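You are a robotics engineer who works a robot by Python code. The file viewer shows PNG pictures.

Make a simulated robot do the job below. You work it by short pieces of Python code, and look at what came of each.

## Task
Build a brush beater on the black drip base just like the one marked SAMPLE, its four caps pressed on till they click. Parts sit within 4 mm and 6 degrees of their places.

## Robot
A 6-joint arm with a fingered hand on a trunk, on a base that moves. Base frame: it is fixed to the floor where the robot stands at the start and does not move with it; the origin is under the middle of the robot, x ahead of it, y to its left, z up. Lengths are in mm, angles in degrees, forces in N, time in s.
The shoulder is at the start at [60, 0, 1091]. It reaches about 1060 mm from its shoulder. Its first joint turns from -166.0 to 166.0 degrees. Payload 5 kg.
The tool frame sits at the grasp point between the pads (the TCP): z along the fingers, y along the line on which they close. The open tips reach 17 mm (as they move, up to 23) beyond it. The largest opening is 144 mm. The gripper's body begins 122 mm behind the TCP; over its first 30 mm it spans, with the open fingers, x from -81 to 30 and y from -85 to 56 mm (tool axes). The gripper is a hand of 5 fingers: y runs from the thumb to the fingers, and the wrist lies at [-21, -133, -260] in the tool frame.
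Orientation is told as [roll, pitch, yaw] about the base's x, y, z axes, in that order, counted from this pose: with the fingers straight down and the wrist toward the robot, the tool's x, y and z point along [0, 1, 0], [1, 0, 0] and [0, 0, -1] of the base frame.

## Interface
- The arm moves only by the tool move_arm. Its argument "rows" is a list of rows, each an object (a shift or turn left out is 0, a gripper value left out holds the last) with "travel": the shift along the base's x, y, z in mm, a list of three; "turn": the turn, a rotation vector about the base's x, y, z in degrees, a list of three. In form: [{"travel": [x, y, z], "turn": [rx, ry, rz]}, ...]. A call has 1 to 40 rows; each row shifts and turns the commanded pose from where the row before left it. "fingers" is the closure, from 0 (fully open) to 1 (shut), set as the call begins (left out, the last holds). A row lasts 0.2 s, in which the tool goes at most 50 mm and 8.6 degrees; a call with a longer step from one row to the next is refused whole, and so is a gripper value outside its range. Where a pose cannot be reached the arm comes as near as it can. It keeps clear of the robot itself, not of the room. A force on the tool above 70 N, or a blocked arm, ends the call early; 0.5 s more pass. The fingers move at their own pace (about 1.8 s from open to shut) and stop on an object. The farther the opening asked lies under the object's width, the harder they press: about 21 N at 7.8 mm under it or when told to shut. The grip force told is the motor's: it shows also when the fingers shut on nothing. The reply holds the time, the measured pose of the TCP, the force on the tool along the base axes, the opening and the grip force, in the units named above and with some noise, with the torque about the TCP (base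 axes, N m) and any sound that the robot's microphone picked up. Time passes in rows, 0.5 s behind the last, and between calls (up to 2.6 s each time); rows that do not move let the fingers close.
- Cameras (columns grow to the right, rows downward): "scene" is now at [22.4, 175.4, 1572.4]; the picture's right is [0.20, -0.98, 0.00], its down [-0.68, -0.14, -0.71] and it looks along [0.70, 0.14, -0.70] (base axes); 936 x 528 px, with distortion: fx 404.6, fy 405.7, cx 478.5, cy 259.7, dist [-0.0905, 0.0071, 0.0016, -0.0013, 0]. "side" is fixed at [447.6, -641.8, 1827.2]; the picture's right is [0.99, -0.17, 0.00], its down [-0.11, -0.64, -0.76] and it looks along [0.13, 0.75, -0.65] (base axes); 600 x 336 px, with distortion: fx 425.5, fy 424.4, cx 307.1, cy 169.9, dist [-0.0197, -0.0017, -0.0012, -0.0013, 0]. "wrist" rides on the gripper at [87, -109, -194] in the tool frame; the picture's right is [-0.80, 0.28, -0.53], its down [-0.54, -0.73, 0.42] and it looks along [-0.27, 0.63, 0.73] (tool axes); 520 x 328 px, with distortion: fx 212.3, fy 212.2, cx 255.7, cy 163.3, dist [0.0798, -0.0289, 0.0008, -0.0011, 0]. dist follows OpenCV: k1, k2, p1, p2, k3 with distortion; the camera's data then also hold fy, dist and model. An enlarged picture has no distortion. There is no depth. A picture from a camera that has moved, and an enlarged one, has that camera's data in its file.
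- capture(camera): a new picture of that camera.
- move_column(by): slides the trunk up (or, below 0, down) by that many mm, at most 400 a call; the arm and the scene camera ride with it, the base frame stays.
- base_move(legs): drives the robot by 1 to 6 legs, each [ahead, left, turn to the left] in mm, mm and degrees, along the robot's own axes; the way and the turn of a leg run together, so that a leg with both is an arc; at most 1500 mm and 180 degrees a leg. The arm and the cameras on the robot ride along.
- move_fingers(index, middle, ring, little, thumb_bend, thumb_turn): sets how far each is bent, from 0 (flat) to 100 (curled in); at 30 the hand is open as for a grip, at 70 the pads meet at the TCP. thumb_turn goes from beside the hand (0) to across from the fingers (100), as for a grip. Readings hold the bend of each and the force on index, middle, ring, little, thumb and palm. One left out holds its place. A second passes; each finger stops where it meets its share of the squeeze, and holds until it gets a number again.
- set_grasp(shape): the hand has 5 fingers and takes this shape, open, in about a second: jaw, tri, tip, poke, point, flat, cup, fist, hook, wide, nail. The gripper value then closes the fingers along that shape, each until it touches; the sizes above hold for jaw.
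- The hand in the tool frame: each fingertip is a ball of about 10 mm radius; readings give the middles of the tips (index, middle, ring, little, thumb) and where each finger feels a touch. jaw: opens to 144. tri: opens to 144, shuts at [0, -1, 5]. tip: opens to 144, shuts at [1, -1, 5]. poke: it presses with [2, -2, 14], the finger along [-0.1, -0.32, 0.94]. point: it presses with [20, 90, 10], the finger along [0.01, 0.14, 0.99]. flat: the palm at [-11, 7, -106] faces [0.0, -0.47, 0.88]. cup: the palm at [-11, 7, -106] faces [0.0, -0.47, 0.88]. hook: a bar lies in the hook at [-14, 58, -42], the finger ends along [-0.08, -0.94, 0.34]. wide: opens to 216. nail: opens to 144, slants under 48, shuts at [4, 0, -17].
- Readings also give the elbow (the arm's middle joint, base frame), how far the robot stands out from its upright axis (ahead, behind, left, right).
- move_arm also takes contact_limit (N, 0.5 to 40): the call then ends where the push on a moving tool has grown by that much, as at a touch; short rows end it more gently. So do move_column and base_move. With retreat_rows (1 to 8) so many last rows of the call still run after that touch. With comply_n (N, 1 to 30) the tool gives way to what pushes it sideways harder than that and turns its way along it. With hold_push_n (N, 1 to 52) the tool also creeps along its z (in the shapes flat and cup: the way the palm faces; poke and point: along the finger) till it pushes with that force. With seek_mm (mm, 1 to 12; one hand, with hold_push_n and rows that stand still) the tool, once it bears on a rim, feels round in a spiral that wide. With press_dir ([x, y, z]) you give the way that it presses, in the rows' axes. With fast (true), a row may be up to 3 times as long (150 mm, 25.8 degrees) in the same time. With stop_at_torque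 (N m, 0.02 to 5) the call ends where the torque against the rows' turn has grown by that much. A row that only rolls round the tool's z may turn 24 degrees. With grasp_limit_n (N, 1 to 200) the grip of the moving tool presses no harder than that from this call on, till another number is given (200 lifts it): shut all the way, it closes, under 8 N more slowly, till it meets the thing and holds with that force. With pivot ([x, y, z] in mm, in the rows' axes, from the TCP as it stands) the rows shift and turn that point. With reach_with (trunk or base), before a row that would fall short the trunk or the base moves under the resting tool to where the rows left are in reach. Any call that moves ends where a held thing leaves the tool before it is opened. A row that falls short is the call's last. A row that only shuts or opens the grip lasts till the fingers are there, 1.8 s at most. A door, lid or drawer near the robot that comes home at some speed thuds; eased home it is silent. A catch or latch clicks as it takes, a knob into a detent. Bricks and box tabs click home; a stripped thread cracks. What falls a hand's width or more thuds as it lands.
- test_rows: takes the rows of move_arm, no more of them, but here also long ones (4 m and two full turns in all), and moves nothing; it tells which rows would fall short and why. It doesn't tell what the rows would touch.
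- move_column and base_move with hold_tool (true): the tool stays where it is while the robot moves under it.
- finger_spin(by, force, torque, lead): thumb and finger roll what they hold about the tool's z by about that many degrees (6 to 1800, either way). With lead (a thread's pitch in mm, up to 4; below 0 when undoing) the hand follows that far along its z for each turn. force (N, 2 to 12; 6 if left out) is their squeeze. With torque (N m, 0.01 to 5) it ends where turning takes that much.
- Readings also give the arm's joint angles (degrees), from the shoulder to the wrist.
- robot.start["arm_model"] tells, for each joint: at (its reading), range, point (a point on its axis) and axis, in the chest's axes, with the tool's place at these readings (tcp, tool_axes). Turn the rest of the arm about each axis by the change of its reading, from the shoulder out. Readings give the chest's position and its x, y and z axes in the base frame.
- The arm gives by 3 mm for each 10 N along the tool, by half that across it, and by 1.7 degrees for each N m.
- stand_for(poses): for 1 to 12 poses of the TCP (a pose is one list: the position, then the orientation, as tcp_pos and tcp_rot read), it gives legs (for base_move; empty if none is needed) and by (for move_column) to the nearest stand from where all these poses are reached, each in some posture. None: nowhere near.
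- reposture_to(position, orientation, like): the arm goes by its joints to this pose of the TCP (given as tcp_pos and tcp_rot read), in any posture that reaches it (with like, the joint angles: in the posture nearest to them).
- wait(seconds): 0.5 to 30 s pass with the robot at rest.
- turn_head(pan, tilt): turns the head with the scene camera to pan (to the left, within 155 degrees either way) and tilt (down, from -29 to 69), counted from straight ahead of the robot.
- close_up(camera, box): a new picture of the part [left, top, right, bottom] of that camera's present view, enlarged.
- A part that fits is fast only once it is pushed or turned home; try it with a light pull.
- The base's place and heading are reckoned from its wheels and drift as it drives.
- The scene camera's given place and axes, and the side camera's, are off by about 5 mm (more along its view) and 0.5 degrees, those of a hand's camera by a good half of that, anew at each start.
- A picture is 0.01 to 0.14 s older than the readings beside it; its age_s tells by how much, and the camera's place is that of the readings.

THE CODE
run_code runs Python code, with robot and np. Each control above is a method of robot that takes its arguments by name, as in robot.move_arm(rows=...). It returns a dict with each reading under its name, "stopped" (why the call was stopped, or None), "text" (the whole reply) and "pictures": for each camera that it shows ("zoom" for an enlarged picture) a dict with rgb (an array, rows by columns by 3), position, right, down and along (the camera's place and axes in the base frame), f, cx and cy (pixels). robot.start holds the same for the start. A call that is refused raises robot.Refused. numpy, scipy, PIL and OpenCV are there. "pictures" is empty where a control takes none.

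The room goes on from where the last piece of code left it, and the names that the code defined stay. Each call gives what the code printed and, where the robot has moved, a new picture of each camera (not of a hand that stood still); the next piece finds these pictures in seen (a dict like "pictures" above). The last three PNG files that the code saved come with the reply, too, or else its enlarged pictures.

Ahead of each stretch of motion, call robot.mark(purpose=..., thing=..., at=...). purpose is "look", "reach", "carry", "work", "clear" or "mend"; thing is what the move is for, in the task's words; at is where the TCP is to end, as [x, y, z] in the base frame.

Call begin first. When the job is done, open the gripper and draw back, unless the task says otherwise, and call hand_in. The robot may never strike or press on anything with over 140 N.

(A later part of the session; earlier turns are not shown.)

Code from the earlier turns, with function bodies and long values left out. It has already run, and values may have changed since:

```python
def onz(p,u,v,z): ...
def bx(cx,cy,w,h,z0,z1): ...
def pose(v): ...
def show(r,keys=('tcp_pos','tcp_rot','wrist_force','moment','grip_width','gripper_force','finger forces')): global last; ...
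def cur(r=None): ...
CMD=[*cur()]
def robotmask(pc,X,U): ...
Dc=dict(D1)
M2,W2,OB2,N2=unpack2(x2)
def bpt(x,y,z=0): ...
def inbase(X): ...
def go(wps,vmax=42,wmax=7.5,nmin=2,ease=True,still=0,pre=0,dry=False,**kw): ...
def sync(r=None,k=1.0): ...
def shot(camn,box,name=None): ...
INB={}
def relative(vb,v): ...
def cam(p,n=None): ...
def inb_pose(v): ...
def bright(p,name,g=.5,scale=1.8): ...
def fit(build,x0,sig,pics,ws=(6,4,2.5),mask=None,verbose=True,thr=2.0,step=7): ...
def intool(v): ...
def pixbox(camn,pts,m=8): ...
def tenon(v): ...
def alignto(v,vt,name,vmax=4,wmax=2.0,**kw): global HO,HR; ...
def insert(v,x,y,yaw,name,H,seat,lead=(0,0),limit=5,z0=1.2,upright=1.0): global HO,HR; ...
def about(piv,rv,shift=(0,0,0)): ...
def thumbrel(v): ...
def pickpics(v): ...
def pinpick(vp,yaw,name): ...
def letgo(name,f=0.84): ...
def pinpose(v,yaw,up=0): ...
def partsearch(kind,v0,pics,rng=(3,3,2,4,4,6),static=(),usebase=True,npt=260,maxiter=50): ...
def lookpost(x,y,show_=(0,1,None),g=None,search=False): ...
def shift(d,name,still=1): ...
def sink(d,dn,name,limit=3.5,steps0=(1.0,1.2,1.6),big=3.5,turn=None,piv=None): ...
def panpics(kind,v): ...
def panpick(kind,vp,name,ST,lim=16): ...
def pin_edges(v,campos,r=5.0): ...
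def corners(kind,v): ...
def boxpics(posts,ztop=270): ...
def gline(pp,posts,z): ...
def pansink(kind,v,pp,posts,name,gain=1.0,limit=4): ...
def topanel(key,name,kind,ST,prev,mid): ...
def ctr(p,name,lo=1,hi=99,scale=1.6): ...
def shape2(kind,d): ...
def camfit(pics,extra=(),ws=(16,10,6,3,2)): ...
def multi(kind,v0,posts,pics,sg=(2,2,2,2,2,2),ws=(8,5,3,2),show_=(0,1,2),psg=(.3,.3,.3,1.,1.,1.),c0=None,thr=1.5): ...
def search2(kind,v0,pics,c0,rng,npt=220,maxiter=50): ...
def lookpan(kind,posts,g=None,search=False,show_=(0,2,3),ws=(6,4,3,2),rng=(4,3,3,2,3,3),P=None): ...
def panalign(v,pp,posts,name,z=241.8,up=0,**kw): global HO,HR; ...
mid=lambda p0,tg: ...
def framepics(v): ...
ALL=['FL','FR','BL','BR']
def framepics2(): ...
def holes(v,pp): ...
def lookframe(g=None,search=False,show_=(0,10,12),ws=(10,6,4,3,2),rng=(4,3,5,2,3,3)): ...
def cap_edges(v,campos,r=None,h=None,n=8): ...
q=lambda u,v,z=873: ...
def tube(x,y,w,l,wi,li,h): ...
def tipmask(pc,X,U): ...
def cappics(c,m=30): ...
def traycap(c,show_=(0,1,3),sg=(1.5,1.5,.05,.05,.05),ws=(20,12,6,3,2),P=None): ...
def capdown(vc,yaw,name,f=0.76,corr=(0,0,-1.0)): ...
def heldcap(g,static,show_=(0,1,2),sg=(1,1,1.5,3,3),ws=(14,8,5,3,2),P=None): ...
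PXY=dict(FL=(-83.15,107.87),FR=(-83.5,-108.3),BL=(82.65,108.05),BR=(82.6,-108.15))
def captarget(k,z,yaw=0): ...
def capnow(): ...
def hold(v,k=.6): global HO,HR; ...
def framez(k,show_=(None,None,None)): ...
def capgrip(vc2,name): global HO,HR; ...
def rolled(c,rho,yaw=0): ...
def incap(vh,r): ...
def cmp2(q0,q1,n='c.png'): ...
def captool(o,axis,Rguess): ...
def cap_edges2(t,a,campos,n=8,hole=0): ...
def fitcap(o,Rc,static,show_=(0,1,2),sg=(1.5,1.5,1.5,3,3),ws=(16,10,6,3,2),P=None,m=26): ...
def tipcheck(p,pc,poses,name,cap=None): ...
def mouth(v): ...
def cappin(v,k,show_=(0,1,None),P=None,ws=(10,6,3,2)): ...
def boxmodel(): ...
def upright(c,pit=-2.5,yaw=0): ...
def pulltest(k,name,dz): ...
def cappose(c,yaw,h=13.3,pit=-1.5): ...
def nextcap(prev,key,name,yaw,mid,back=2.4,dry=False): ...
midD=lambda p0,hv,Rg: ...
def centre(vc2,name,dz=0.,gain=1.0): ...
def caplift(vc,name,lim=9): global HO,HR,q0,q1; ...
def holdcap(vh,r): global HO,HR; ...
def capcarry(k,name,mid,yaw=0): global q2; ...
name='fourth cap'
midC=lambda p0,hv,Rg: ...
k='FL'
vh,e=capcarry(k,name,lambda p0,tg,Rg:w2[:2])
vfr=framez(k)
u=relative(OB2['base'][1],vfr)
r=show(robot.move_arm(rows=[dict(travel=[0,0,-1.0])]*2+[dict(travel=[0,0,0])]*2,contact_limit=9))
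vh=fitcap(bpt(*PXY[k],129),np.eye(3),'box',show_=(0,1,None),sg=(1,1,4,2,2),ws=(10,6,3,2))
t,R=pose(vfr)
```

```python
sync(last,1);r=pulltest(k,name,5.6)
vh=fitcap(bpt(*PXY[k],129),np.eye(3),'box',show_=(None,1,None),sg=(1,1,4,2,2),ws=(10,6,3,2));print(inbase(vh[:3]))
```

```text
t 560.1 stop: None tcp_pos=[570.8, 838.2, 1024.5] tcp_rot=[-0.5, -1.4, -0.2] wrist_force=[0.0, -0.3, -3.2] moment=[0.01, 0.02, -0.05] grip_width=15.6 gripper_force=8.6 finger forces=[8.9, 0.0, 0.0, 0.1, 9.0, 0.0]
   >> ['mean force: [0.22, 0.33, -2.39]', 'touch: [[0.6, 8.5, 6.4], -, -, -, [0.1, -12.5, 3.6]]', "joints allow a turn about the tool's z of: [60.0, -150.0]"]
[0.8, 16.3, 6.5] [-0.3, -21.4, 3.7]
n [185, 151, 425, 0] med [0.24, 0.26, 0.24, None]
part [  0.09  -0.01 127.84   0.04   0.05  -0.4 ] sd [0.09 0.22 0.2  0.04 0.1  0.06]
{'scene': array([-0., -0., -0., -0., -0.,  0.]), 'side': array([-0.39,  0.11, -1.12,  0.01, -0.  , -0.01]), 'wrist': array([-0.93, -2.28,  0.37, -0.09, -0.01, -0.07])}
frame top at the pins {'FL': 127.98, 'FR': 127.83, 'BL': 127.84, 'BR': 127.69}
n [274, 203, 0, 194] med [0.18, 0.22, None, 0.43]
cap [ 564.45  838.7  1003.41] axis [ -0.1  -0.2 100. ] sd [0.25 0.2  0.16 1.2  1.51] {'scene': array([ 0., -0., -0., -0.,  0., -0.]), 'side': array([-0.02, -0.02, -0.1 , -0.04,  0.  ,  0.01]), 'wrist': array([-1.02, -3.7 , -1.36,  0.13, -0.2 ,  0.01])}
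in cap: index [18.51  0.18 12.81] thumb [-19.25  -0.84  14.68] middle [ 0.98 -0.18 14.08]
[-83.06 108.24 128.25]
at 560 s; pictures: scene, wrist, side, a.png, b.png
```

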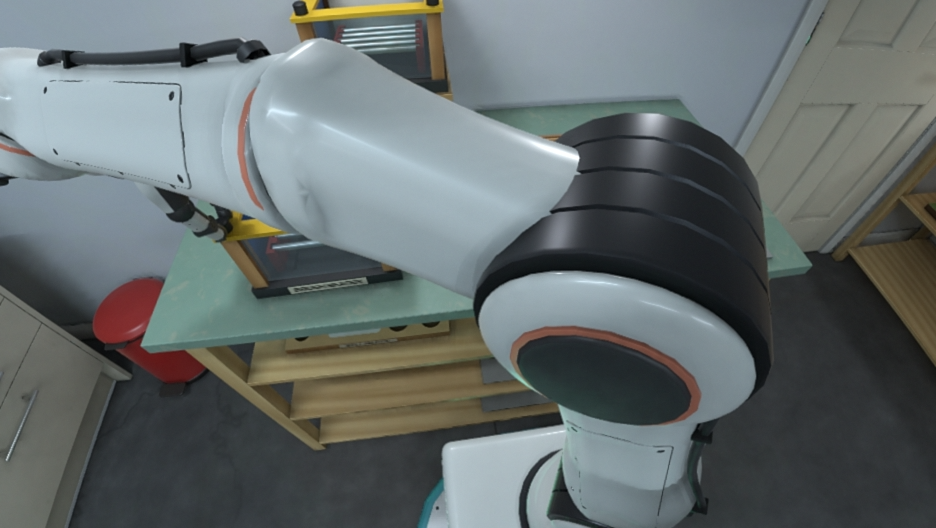

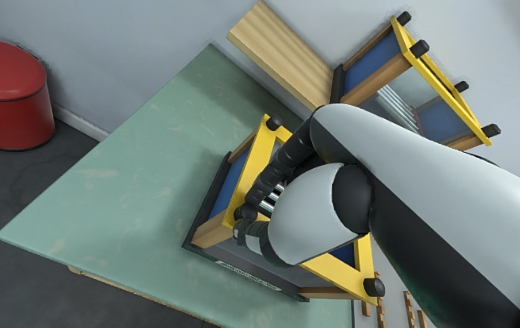

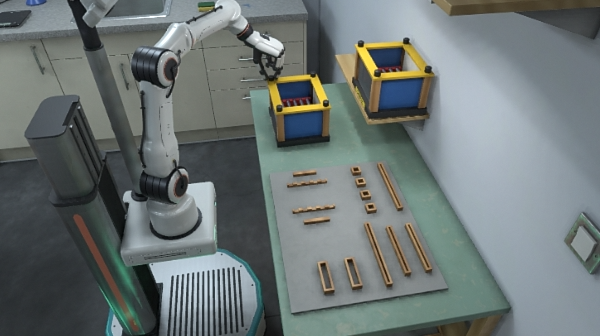

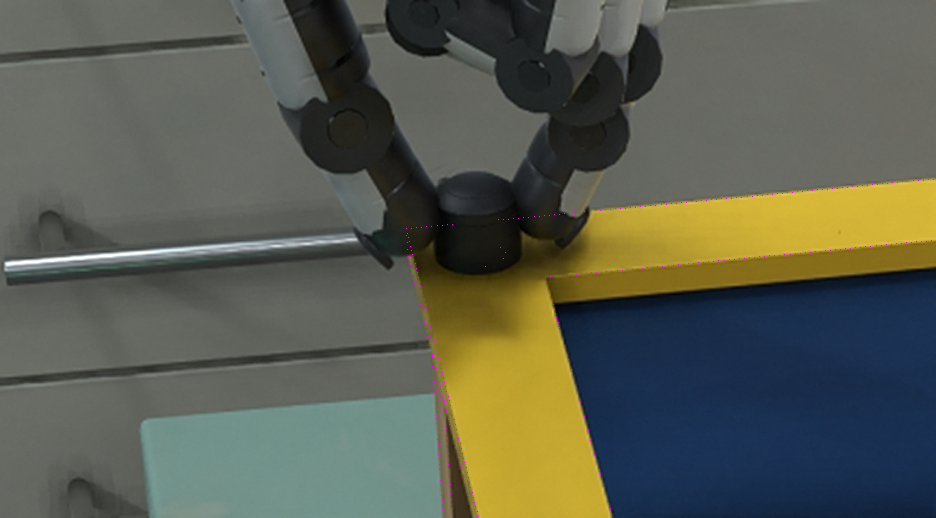

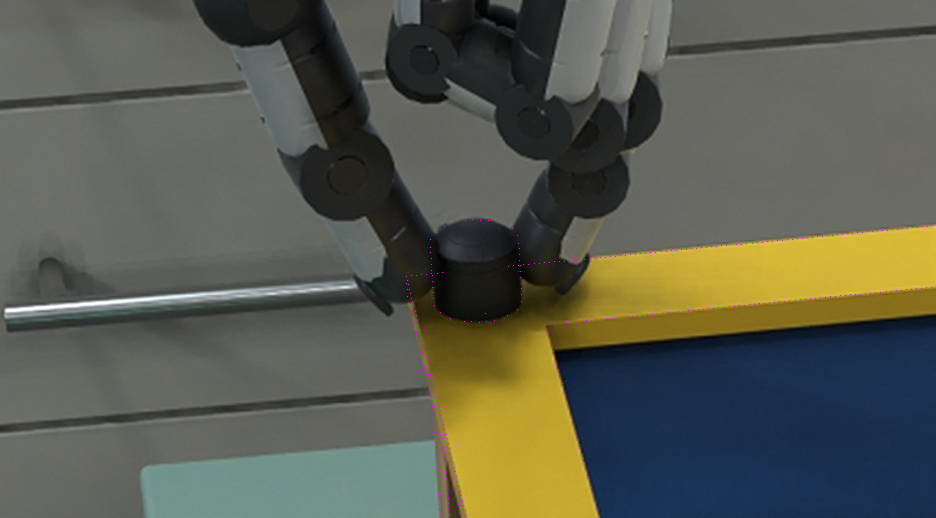

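```python
robot.mark(purpose='work',thing=name,at=(cur(last)[0]-[0,0,1.2]).tolist())
r=show(robot.move_arm(rows=[dict(travel=[0,0,-1.2])]));sync(r,1);r=letgo(name,0.72);sync(r,1);p0=CMD[0].copy();tg=np.array([635,490,1125.])
robot.mark(purpose='clear',thing='brush beater',at=tg.tolist())
r=go([(p0+[0,0,34],None),(p0+[12,-50,78],None),(tg,[0,0,0])],vmax=40,fingers=0.0,still=1)
allp=[bpt(a,b,z) for a in(-104,104) for b in(-129,129) for z in(-24,150)]
pa=shot('scene',pixbox('scene',allp,6),'a.png');pb=shot('side',[255,25,445,150]);bright(pb,'b.png',.8,2);pc=shot('wrist',[0,0,380,328]);bright(pc,'c.png',.8,2)
```

```text
t 560.8 stop: None tcp_pos=[571.2, 836.1, 1023.5] tcp_rot=[-0.4, -1.4, -0.2] wrist_force=[-0.1, -0.1, -1.8] moment=[0.02, 0.02, 0.0] grip_width=15.6 gripper_force=9.2 finger forces=[8.9, 0.1, 0.0, 0.0, 9.0, 0.0]
   >> ['touch: [[1.1, 8.4, 5.9], -, -, -, [-0.1, -11.9, 5.2]]', "joints allow a turn about the tool's z of: [60.0, -150.0]"]
t 562.5 stop: None tcp_pos=[571.0, 836.3, 1023.5] tcp_rot=[-0.4, -1.4, -0.2] wrist_force=[0.1, -0.3, -1.1] moment=[0.04, -0.07, -0.01] grip_width=39.0 gripper_force=0.0 finger forces=[0.0, 0.0, 0.1, 0.0, 0.0, 0.1]
   >> ['mean force: [0.25, -0.05, -0.5]', "joints allow a turn about the tool's z of: [60.0, -150.0]"]
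[0.0, 30.7, 5.5] [0.3, -31.7, 4.7]
t 565.6 stop: None tcp_pos=[633.7, 489.9, 1125.8] tcp_rot=[0.2, -0.1, 0.1] wrist_force=[-0.3, 1.2, -0.7] moment=[0.04, 0.02, 0.04] grip_width=137.6 gripper_force=0.1 finger forces=[0.1, 0.0, 0.0, 0.0, 0.0, 0.0]
   >> ["joints allow a turn about the tool's z of: [90.0, -110.0]"]
   cmd [ 635.  490. 1125.] [0. 0. 0.] err [-0.64 -0.44  0.53] [ 0.18 -0.14  0.08] rows 13
at 567 s; pictures: scene, wrist, side, a.png, b.png, c.png
```

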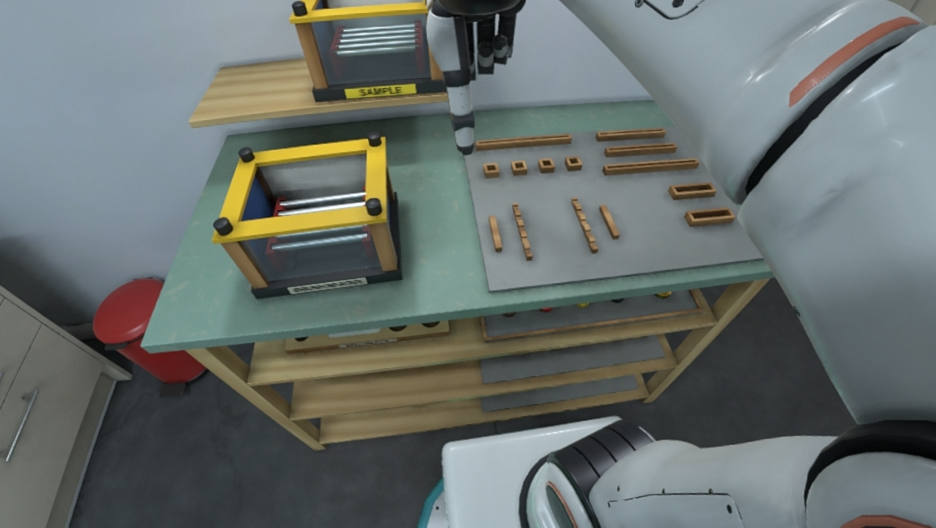

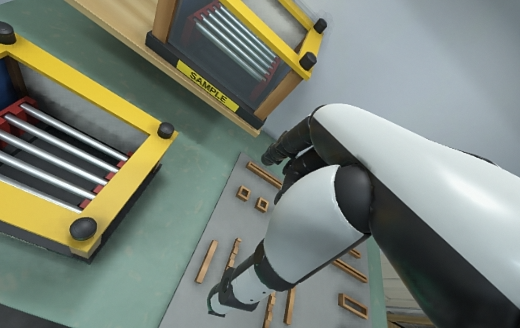

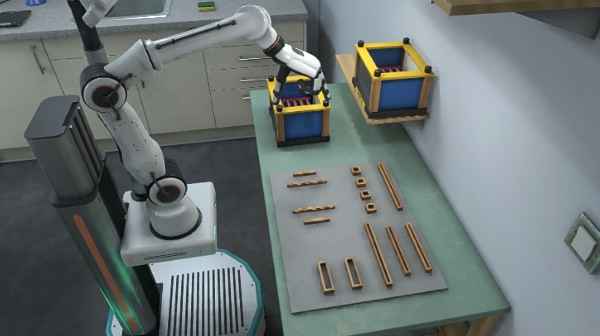

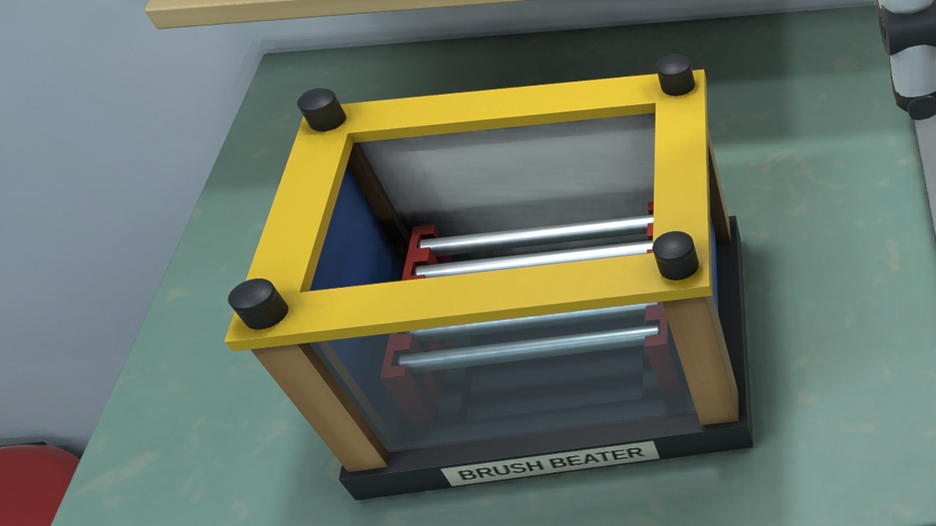

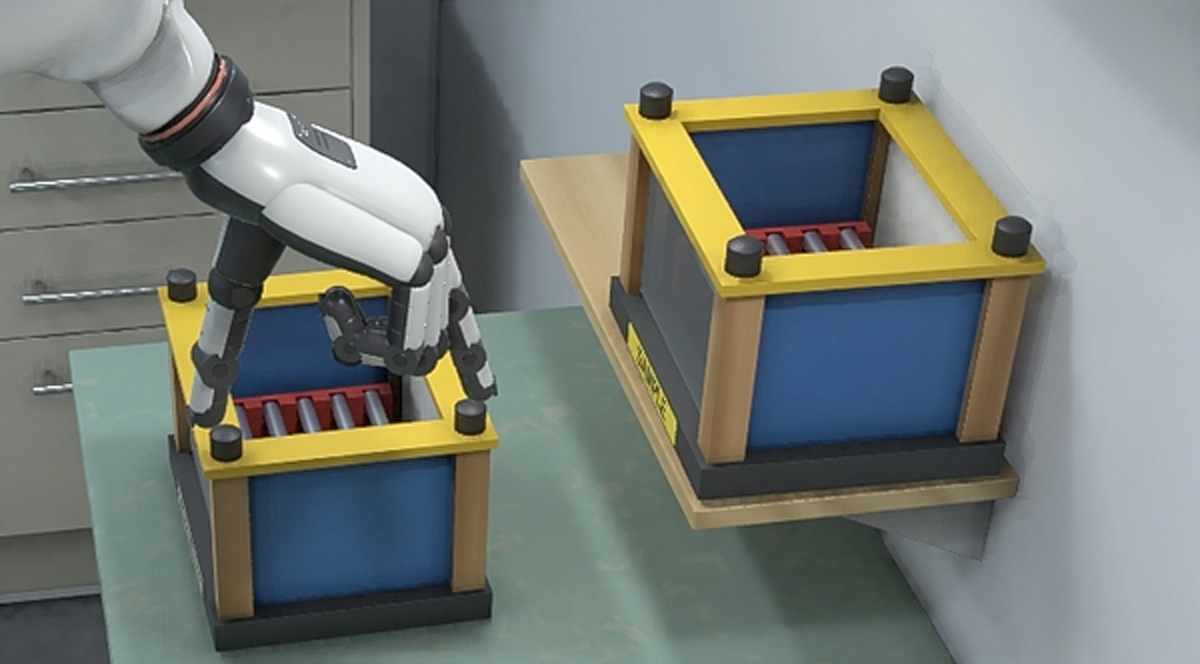

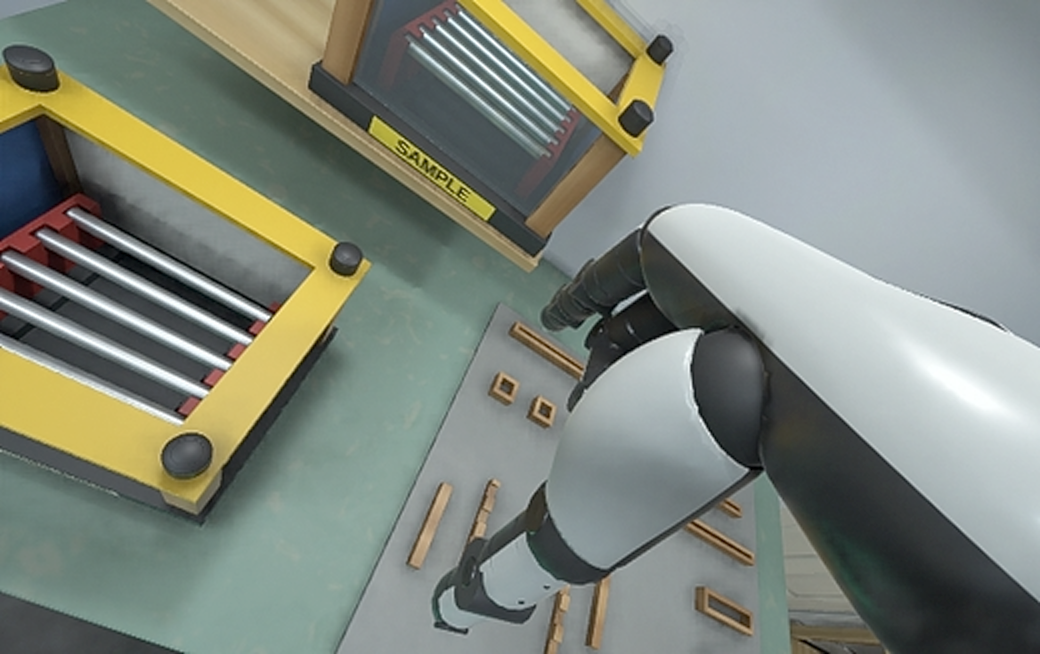

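```python
def capsfit(vframe,label):
    t,R=pose(vframe);P=[];S4={j:np.sign(PXY[j]) for j in ALL}
    for camn in('side','scene','wrist'):
        for j in ALL:
            c=t+R@[S4[j][0]*83,S4[j][1]*108,0];b=pixbox(camn,[c+[a,b_,z] for a in(-30,30) for b_ in(-30,30) for z in(-15,28)],3)
            if b[2]-b[0]>10 and b[3]-b[1]>10 and b[2]-b[0]<150: P.append(shot(camn,b))
    cs=sorted({p['cam'] for p in P});e,s=shape2('frame',Dc)
    def b(x):
        t,R=pose(x[:6]);cams=[cam(p,x[10+6*cs.index(p['cam']):][:6]) for p in P];C=[t+R@[S4[j][0]*83,S4[j][1]*108,x[6+i]] for i,j in enumerate(ALL)]
        return [np.concatenate([e@R.T+t]+[cap_edges2(c,R[:,2],q['position']) for c in C]) for q in cams],[(t,R,s)]+[(c,R,np.array([bx(0,0,15,15,0,16)],float)) for c in C],cams
    x,sd=fit(b,np.r_[vframe,.3,.3,.3,.3,np.zeros(6*len(cs))],np.r_[3,3,3,1,1,1,2,2,2,2,([1]*3+[.1]*3)*len(cs)],P,ws=(30,16,8,4,2),mask=robotmask,verbose=False)
    print(label,'frame',x[:6],'cap gaps',dict(zip(ALL,x[6:10].round(2))),'sd',sd[6:10]);return x
x1=capsfit(inb_pose(INB['frame'][1]),'mine')
p=dict(robot.capture(camera='side')['pictures']['side']);p['cam']='side';p['moved']=True
c=cam(pb);cs_=[onz(c,u/2,w/2,1174) for u,w in((625,104),(722,289),(1046,265))];print(cs_)
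ctr_=(cs_[0]+cs_[2])/2;x2=capsfit(np.r_[ctr_,0,0,np.degrees(np.arctan2(*(cs_[2]-cs_[1])[1::-1]))],'sample')
keep=INB.pop('frame');P=framepics2()
try: v,pp=multi('frame',inb_pose(keep[1]),ALL,P,sg=(1,1,1,.5,.5,.5),ws=(8,5,3,2),show_=(len(P)-3,len(P)-2,len(P)-1))
finally: INB['frame']=keep
```

```text
mine frame [ 650.42  732.74 1003.54   -0.01    0.03    1.15] cap gaps {'FL': np.float64(-0.1), 'FR': np.float64(0.61), 'BL': np.float64(0.21), 'BR': np.float64(0.99)} sd [0.07 0.11 0.07 0.07]
[array([ 861.2 ,  737.77, 1174.  ]), array([ 852.39,  484.14, 1174.  ]), array([1051.13,  478.44, 1174.  ])]
sample frame [ 958.12  611.12 1173.05   -0.03    0.01   -1.59] cap gaps {'FL': np.float64(0.18), 'FR': np.float64(0.55), 'BL': np.float64(0.42), 'BR': np.float64(0.43)} sd [0.04 0.08 0.11 0.08]
n [370, 146, 76, 410, 0, 276, 601, 633, 266, 287, 325, 328, 883] med [0.35, 0.24, 0.16, 0.36, None, 0.26, 0.28, 0.28, 0.2, 0.29, 0.35, 0.33, 0.33]
part [  0.17   0.56 127.86  -0.12   0.11  -0.24] sd [0.06 0.04 0.06 0.02 0.01 0.02]
FL [-82.72 108.29 120.08  -0.06   0.15   0.29]
FR [ -83.01 -107.85  120.32    0.16    0.15   88.87]
BL [ 83.13 108.36 120.2   -0.16  -0.05 -89.24]
BR [  82.9  -108.09  120.32    0.06   -0.1  -179.43]
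{'scene': array([ 0.88,  0.36,  0.85, -0.11,  0.09,  0.06]), 'side': array([ 0.04,  2.96, -2.48,  0.03,  0.01, -0.02]), 'wrist': array([-1.23, -0.49, -0.63, -0.01, -0.2 ,  0.14])}
at 575 s; pictures: a.png, b.png, c.png
```

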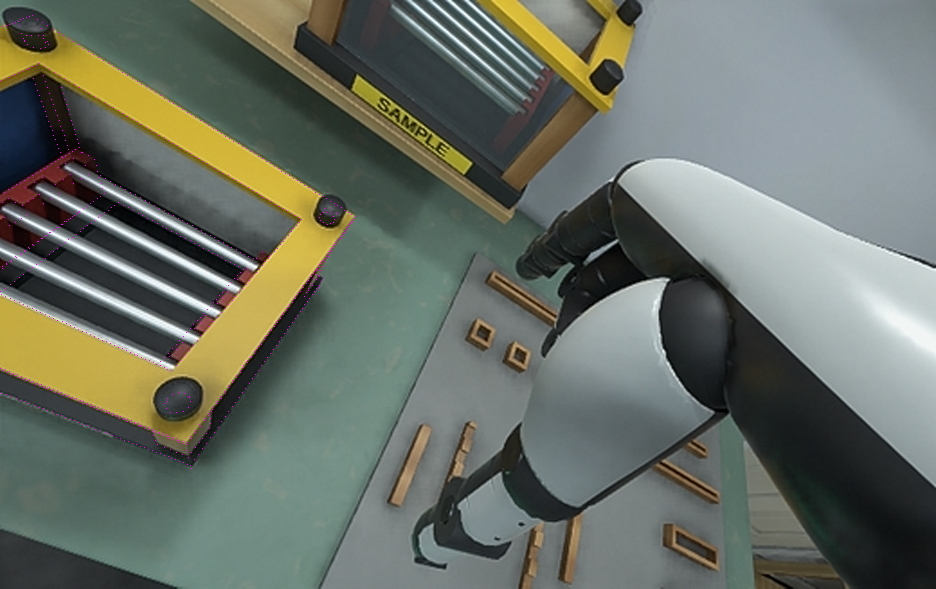

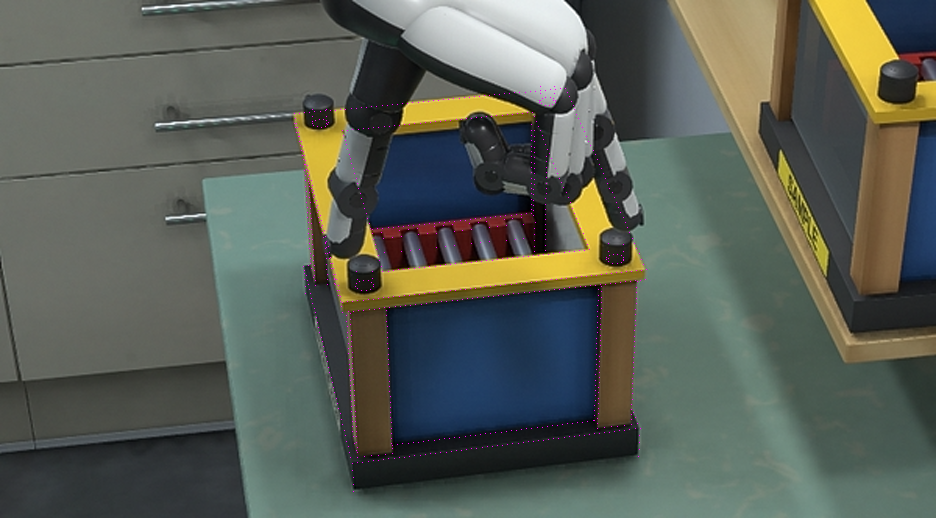

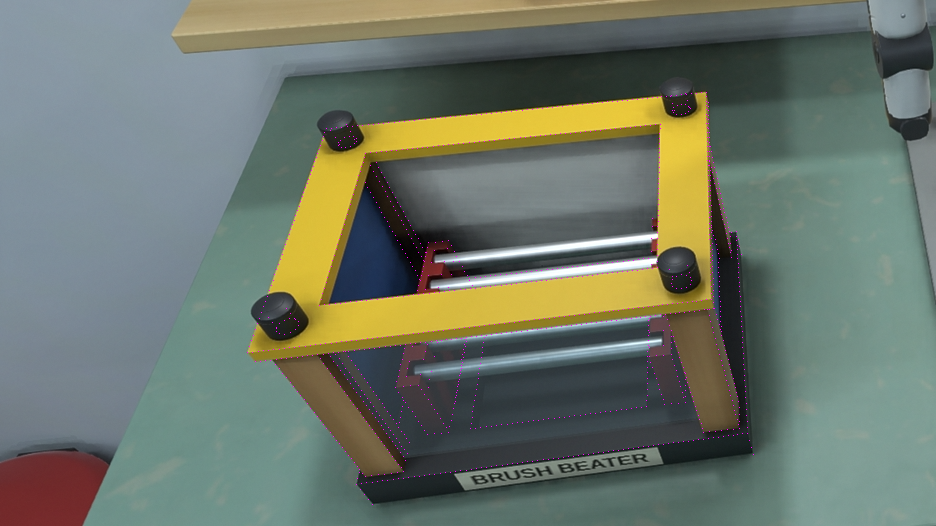

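```python
INB['frame']=('frame',list(relative(OB2['base'][1],x1[:6])));t,R=pose(x1[:6])
for j in ALL:
    c=t+R@[*PXY[j],.4];P=[]
    for camn in('side','scene','wrist'):
        b=pixbox(camn,[c+[a,b_,z] for a in(-30,30) for b_ in(-30,30) for z in(-15,28)],3)
        if b[2]-b[0]>10 and b[3]-b[1]>10 and b[2]-b[0]<150: P.append(shot(camn,b))
    cs=[p['cam'] for p in P];e,s=shape2('frame',Dc)
    def b(x):
        cams=[cam(p,x[3+6*i:][:6]) for i,p in enumerate(P)];c=t+R@x[:3]
        return [np.concatenate([e@R.T+t,cap_edges2(c,R[:,2],q['position'])]) for q in cams],[(t,R,s),(c,R,np.array([bx(0,0,15,15,0,16)],float))],cams
    x,sd=fit(b,np.r_[PXY[j],.4,np.zeros(6*len(P))],np.r_[1.5,1.5,2,([1]*3+[.1]*3)*len(P)],P,ws=(16,8,4,2),mask=robotmask,verbose=False);print(j,cs,x[:3],sd[:3])
pc=shot('wrist',[130,100,205,160]);bright(pc,'a.png',.6,1.8)
```

```text
FL ['side', 'scene'] [-83.36 107.39   0.33] [0.12 0.11 0.13]
FR ['side', 'scene', 'wrist'] [ -82.49 -108.54    0.52] [0.08 0.05 0.1 ]
BL ['side', 'scene', 'wrist'] [ 82.8  108.17   0.37] [0.23 0.16 0.2 ]
BR ['side', 'scene', 'wrist'] [  83.63 -108.25    0.55] [0.11 0.05 0.1 ]
at 585 s; pictures: a.png
```

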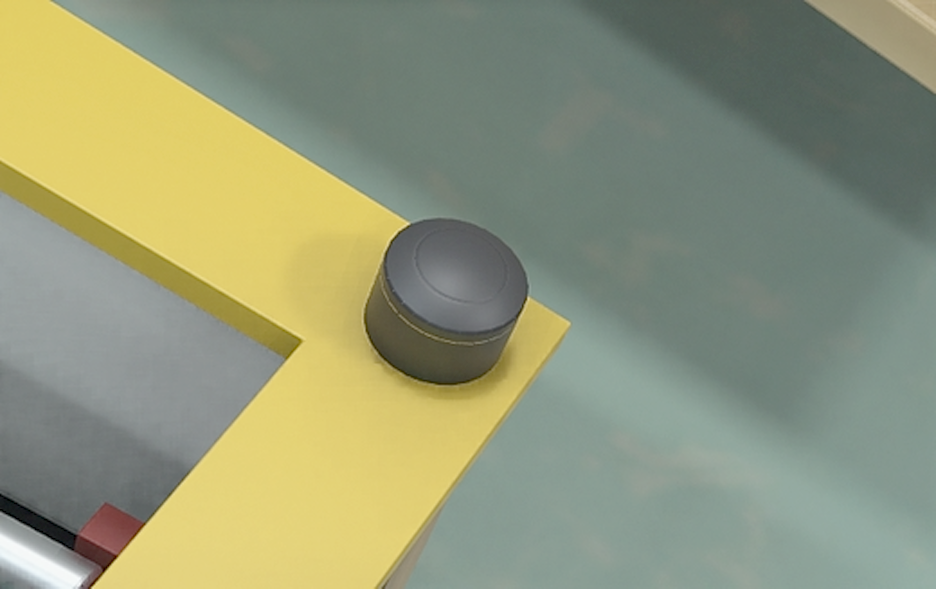

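Request:
hand_in()

```text
Handed in.
```

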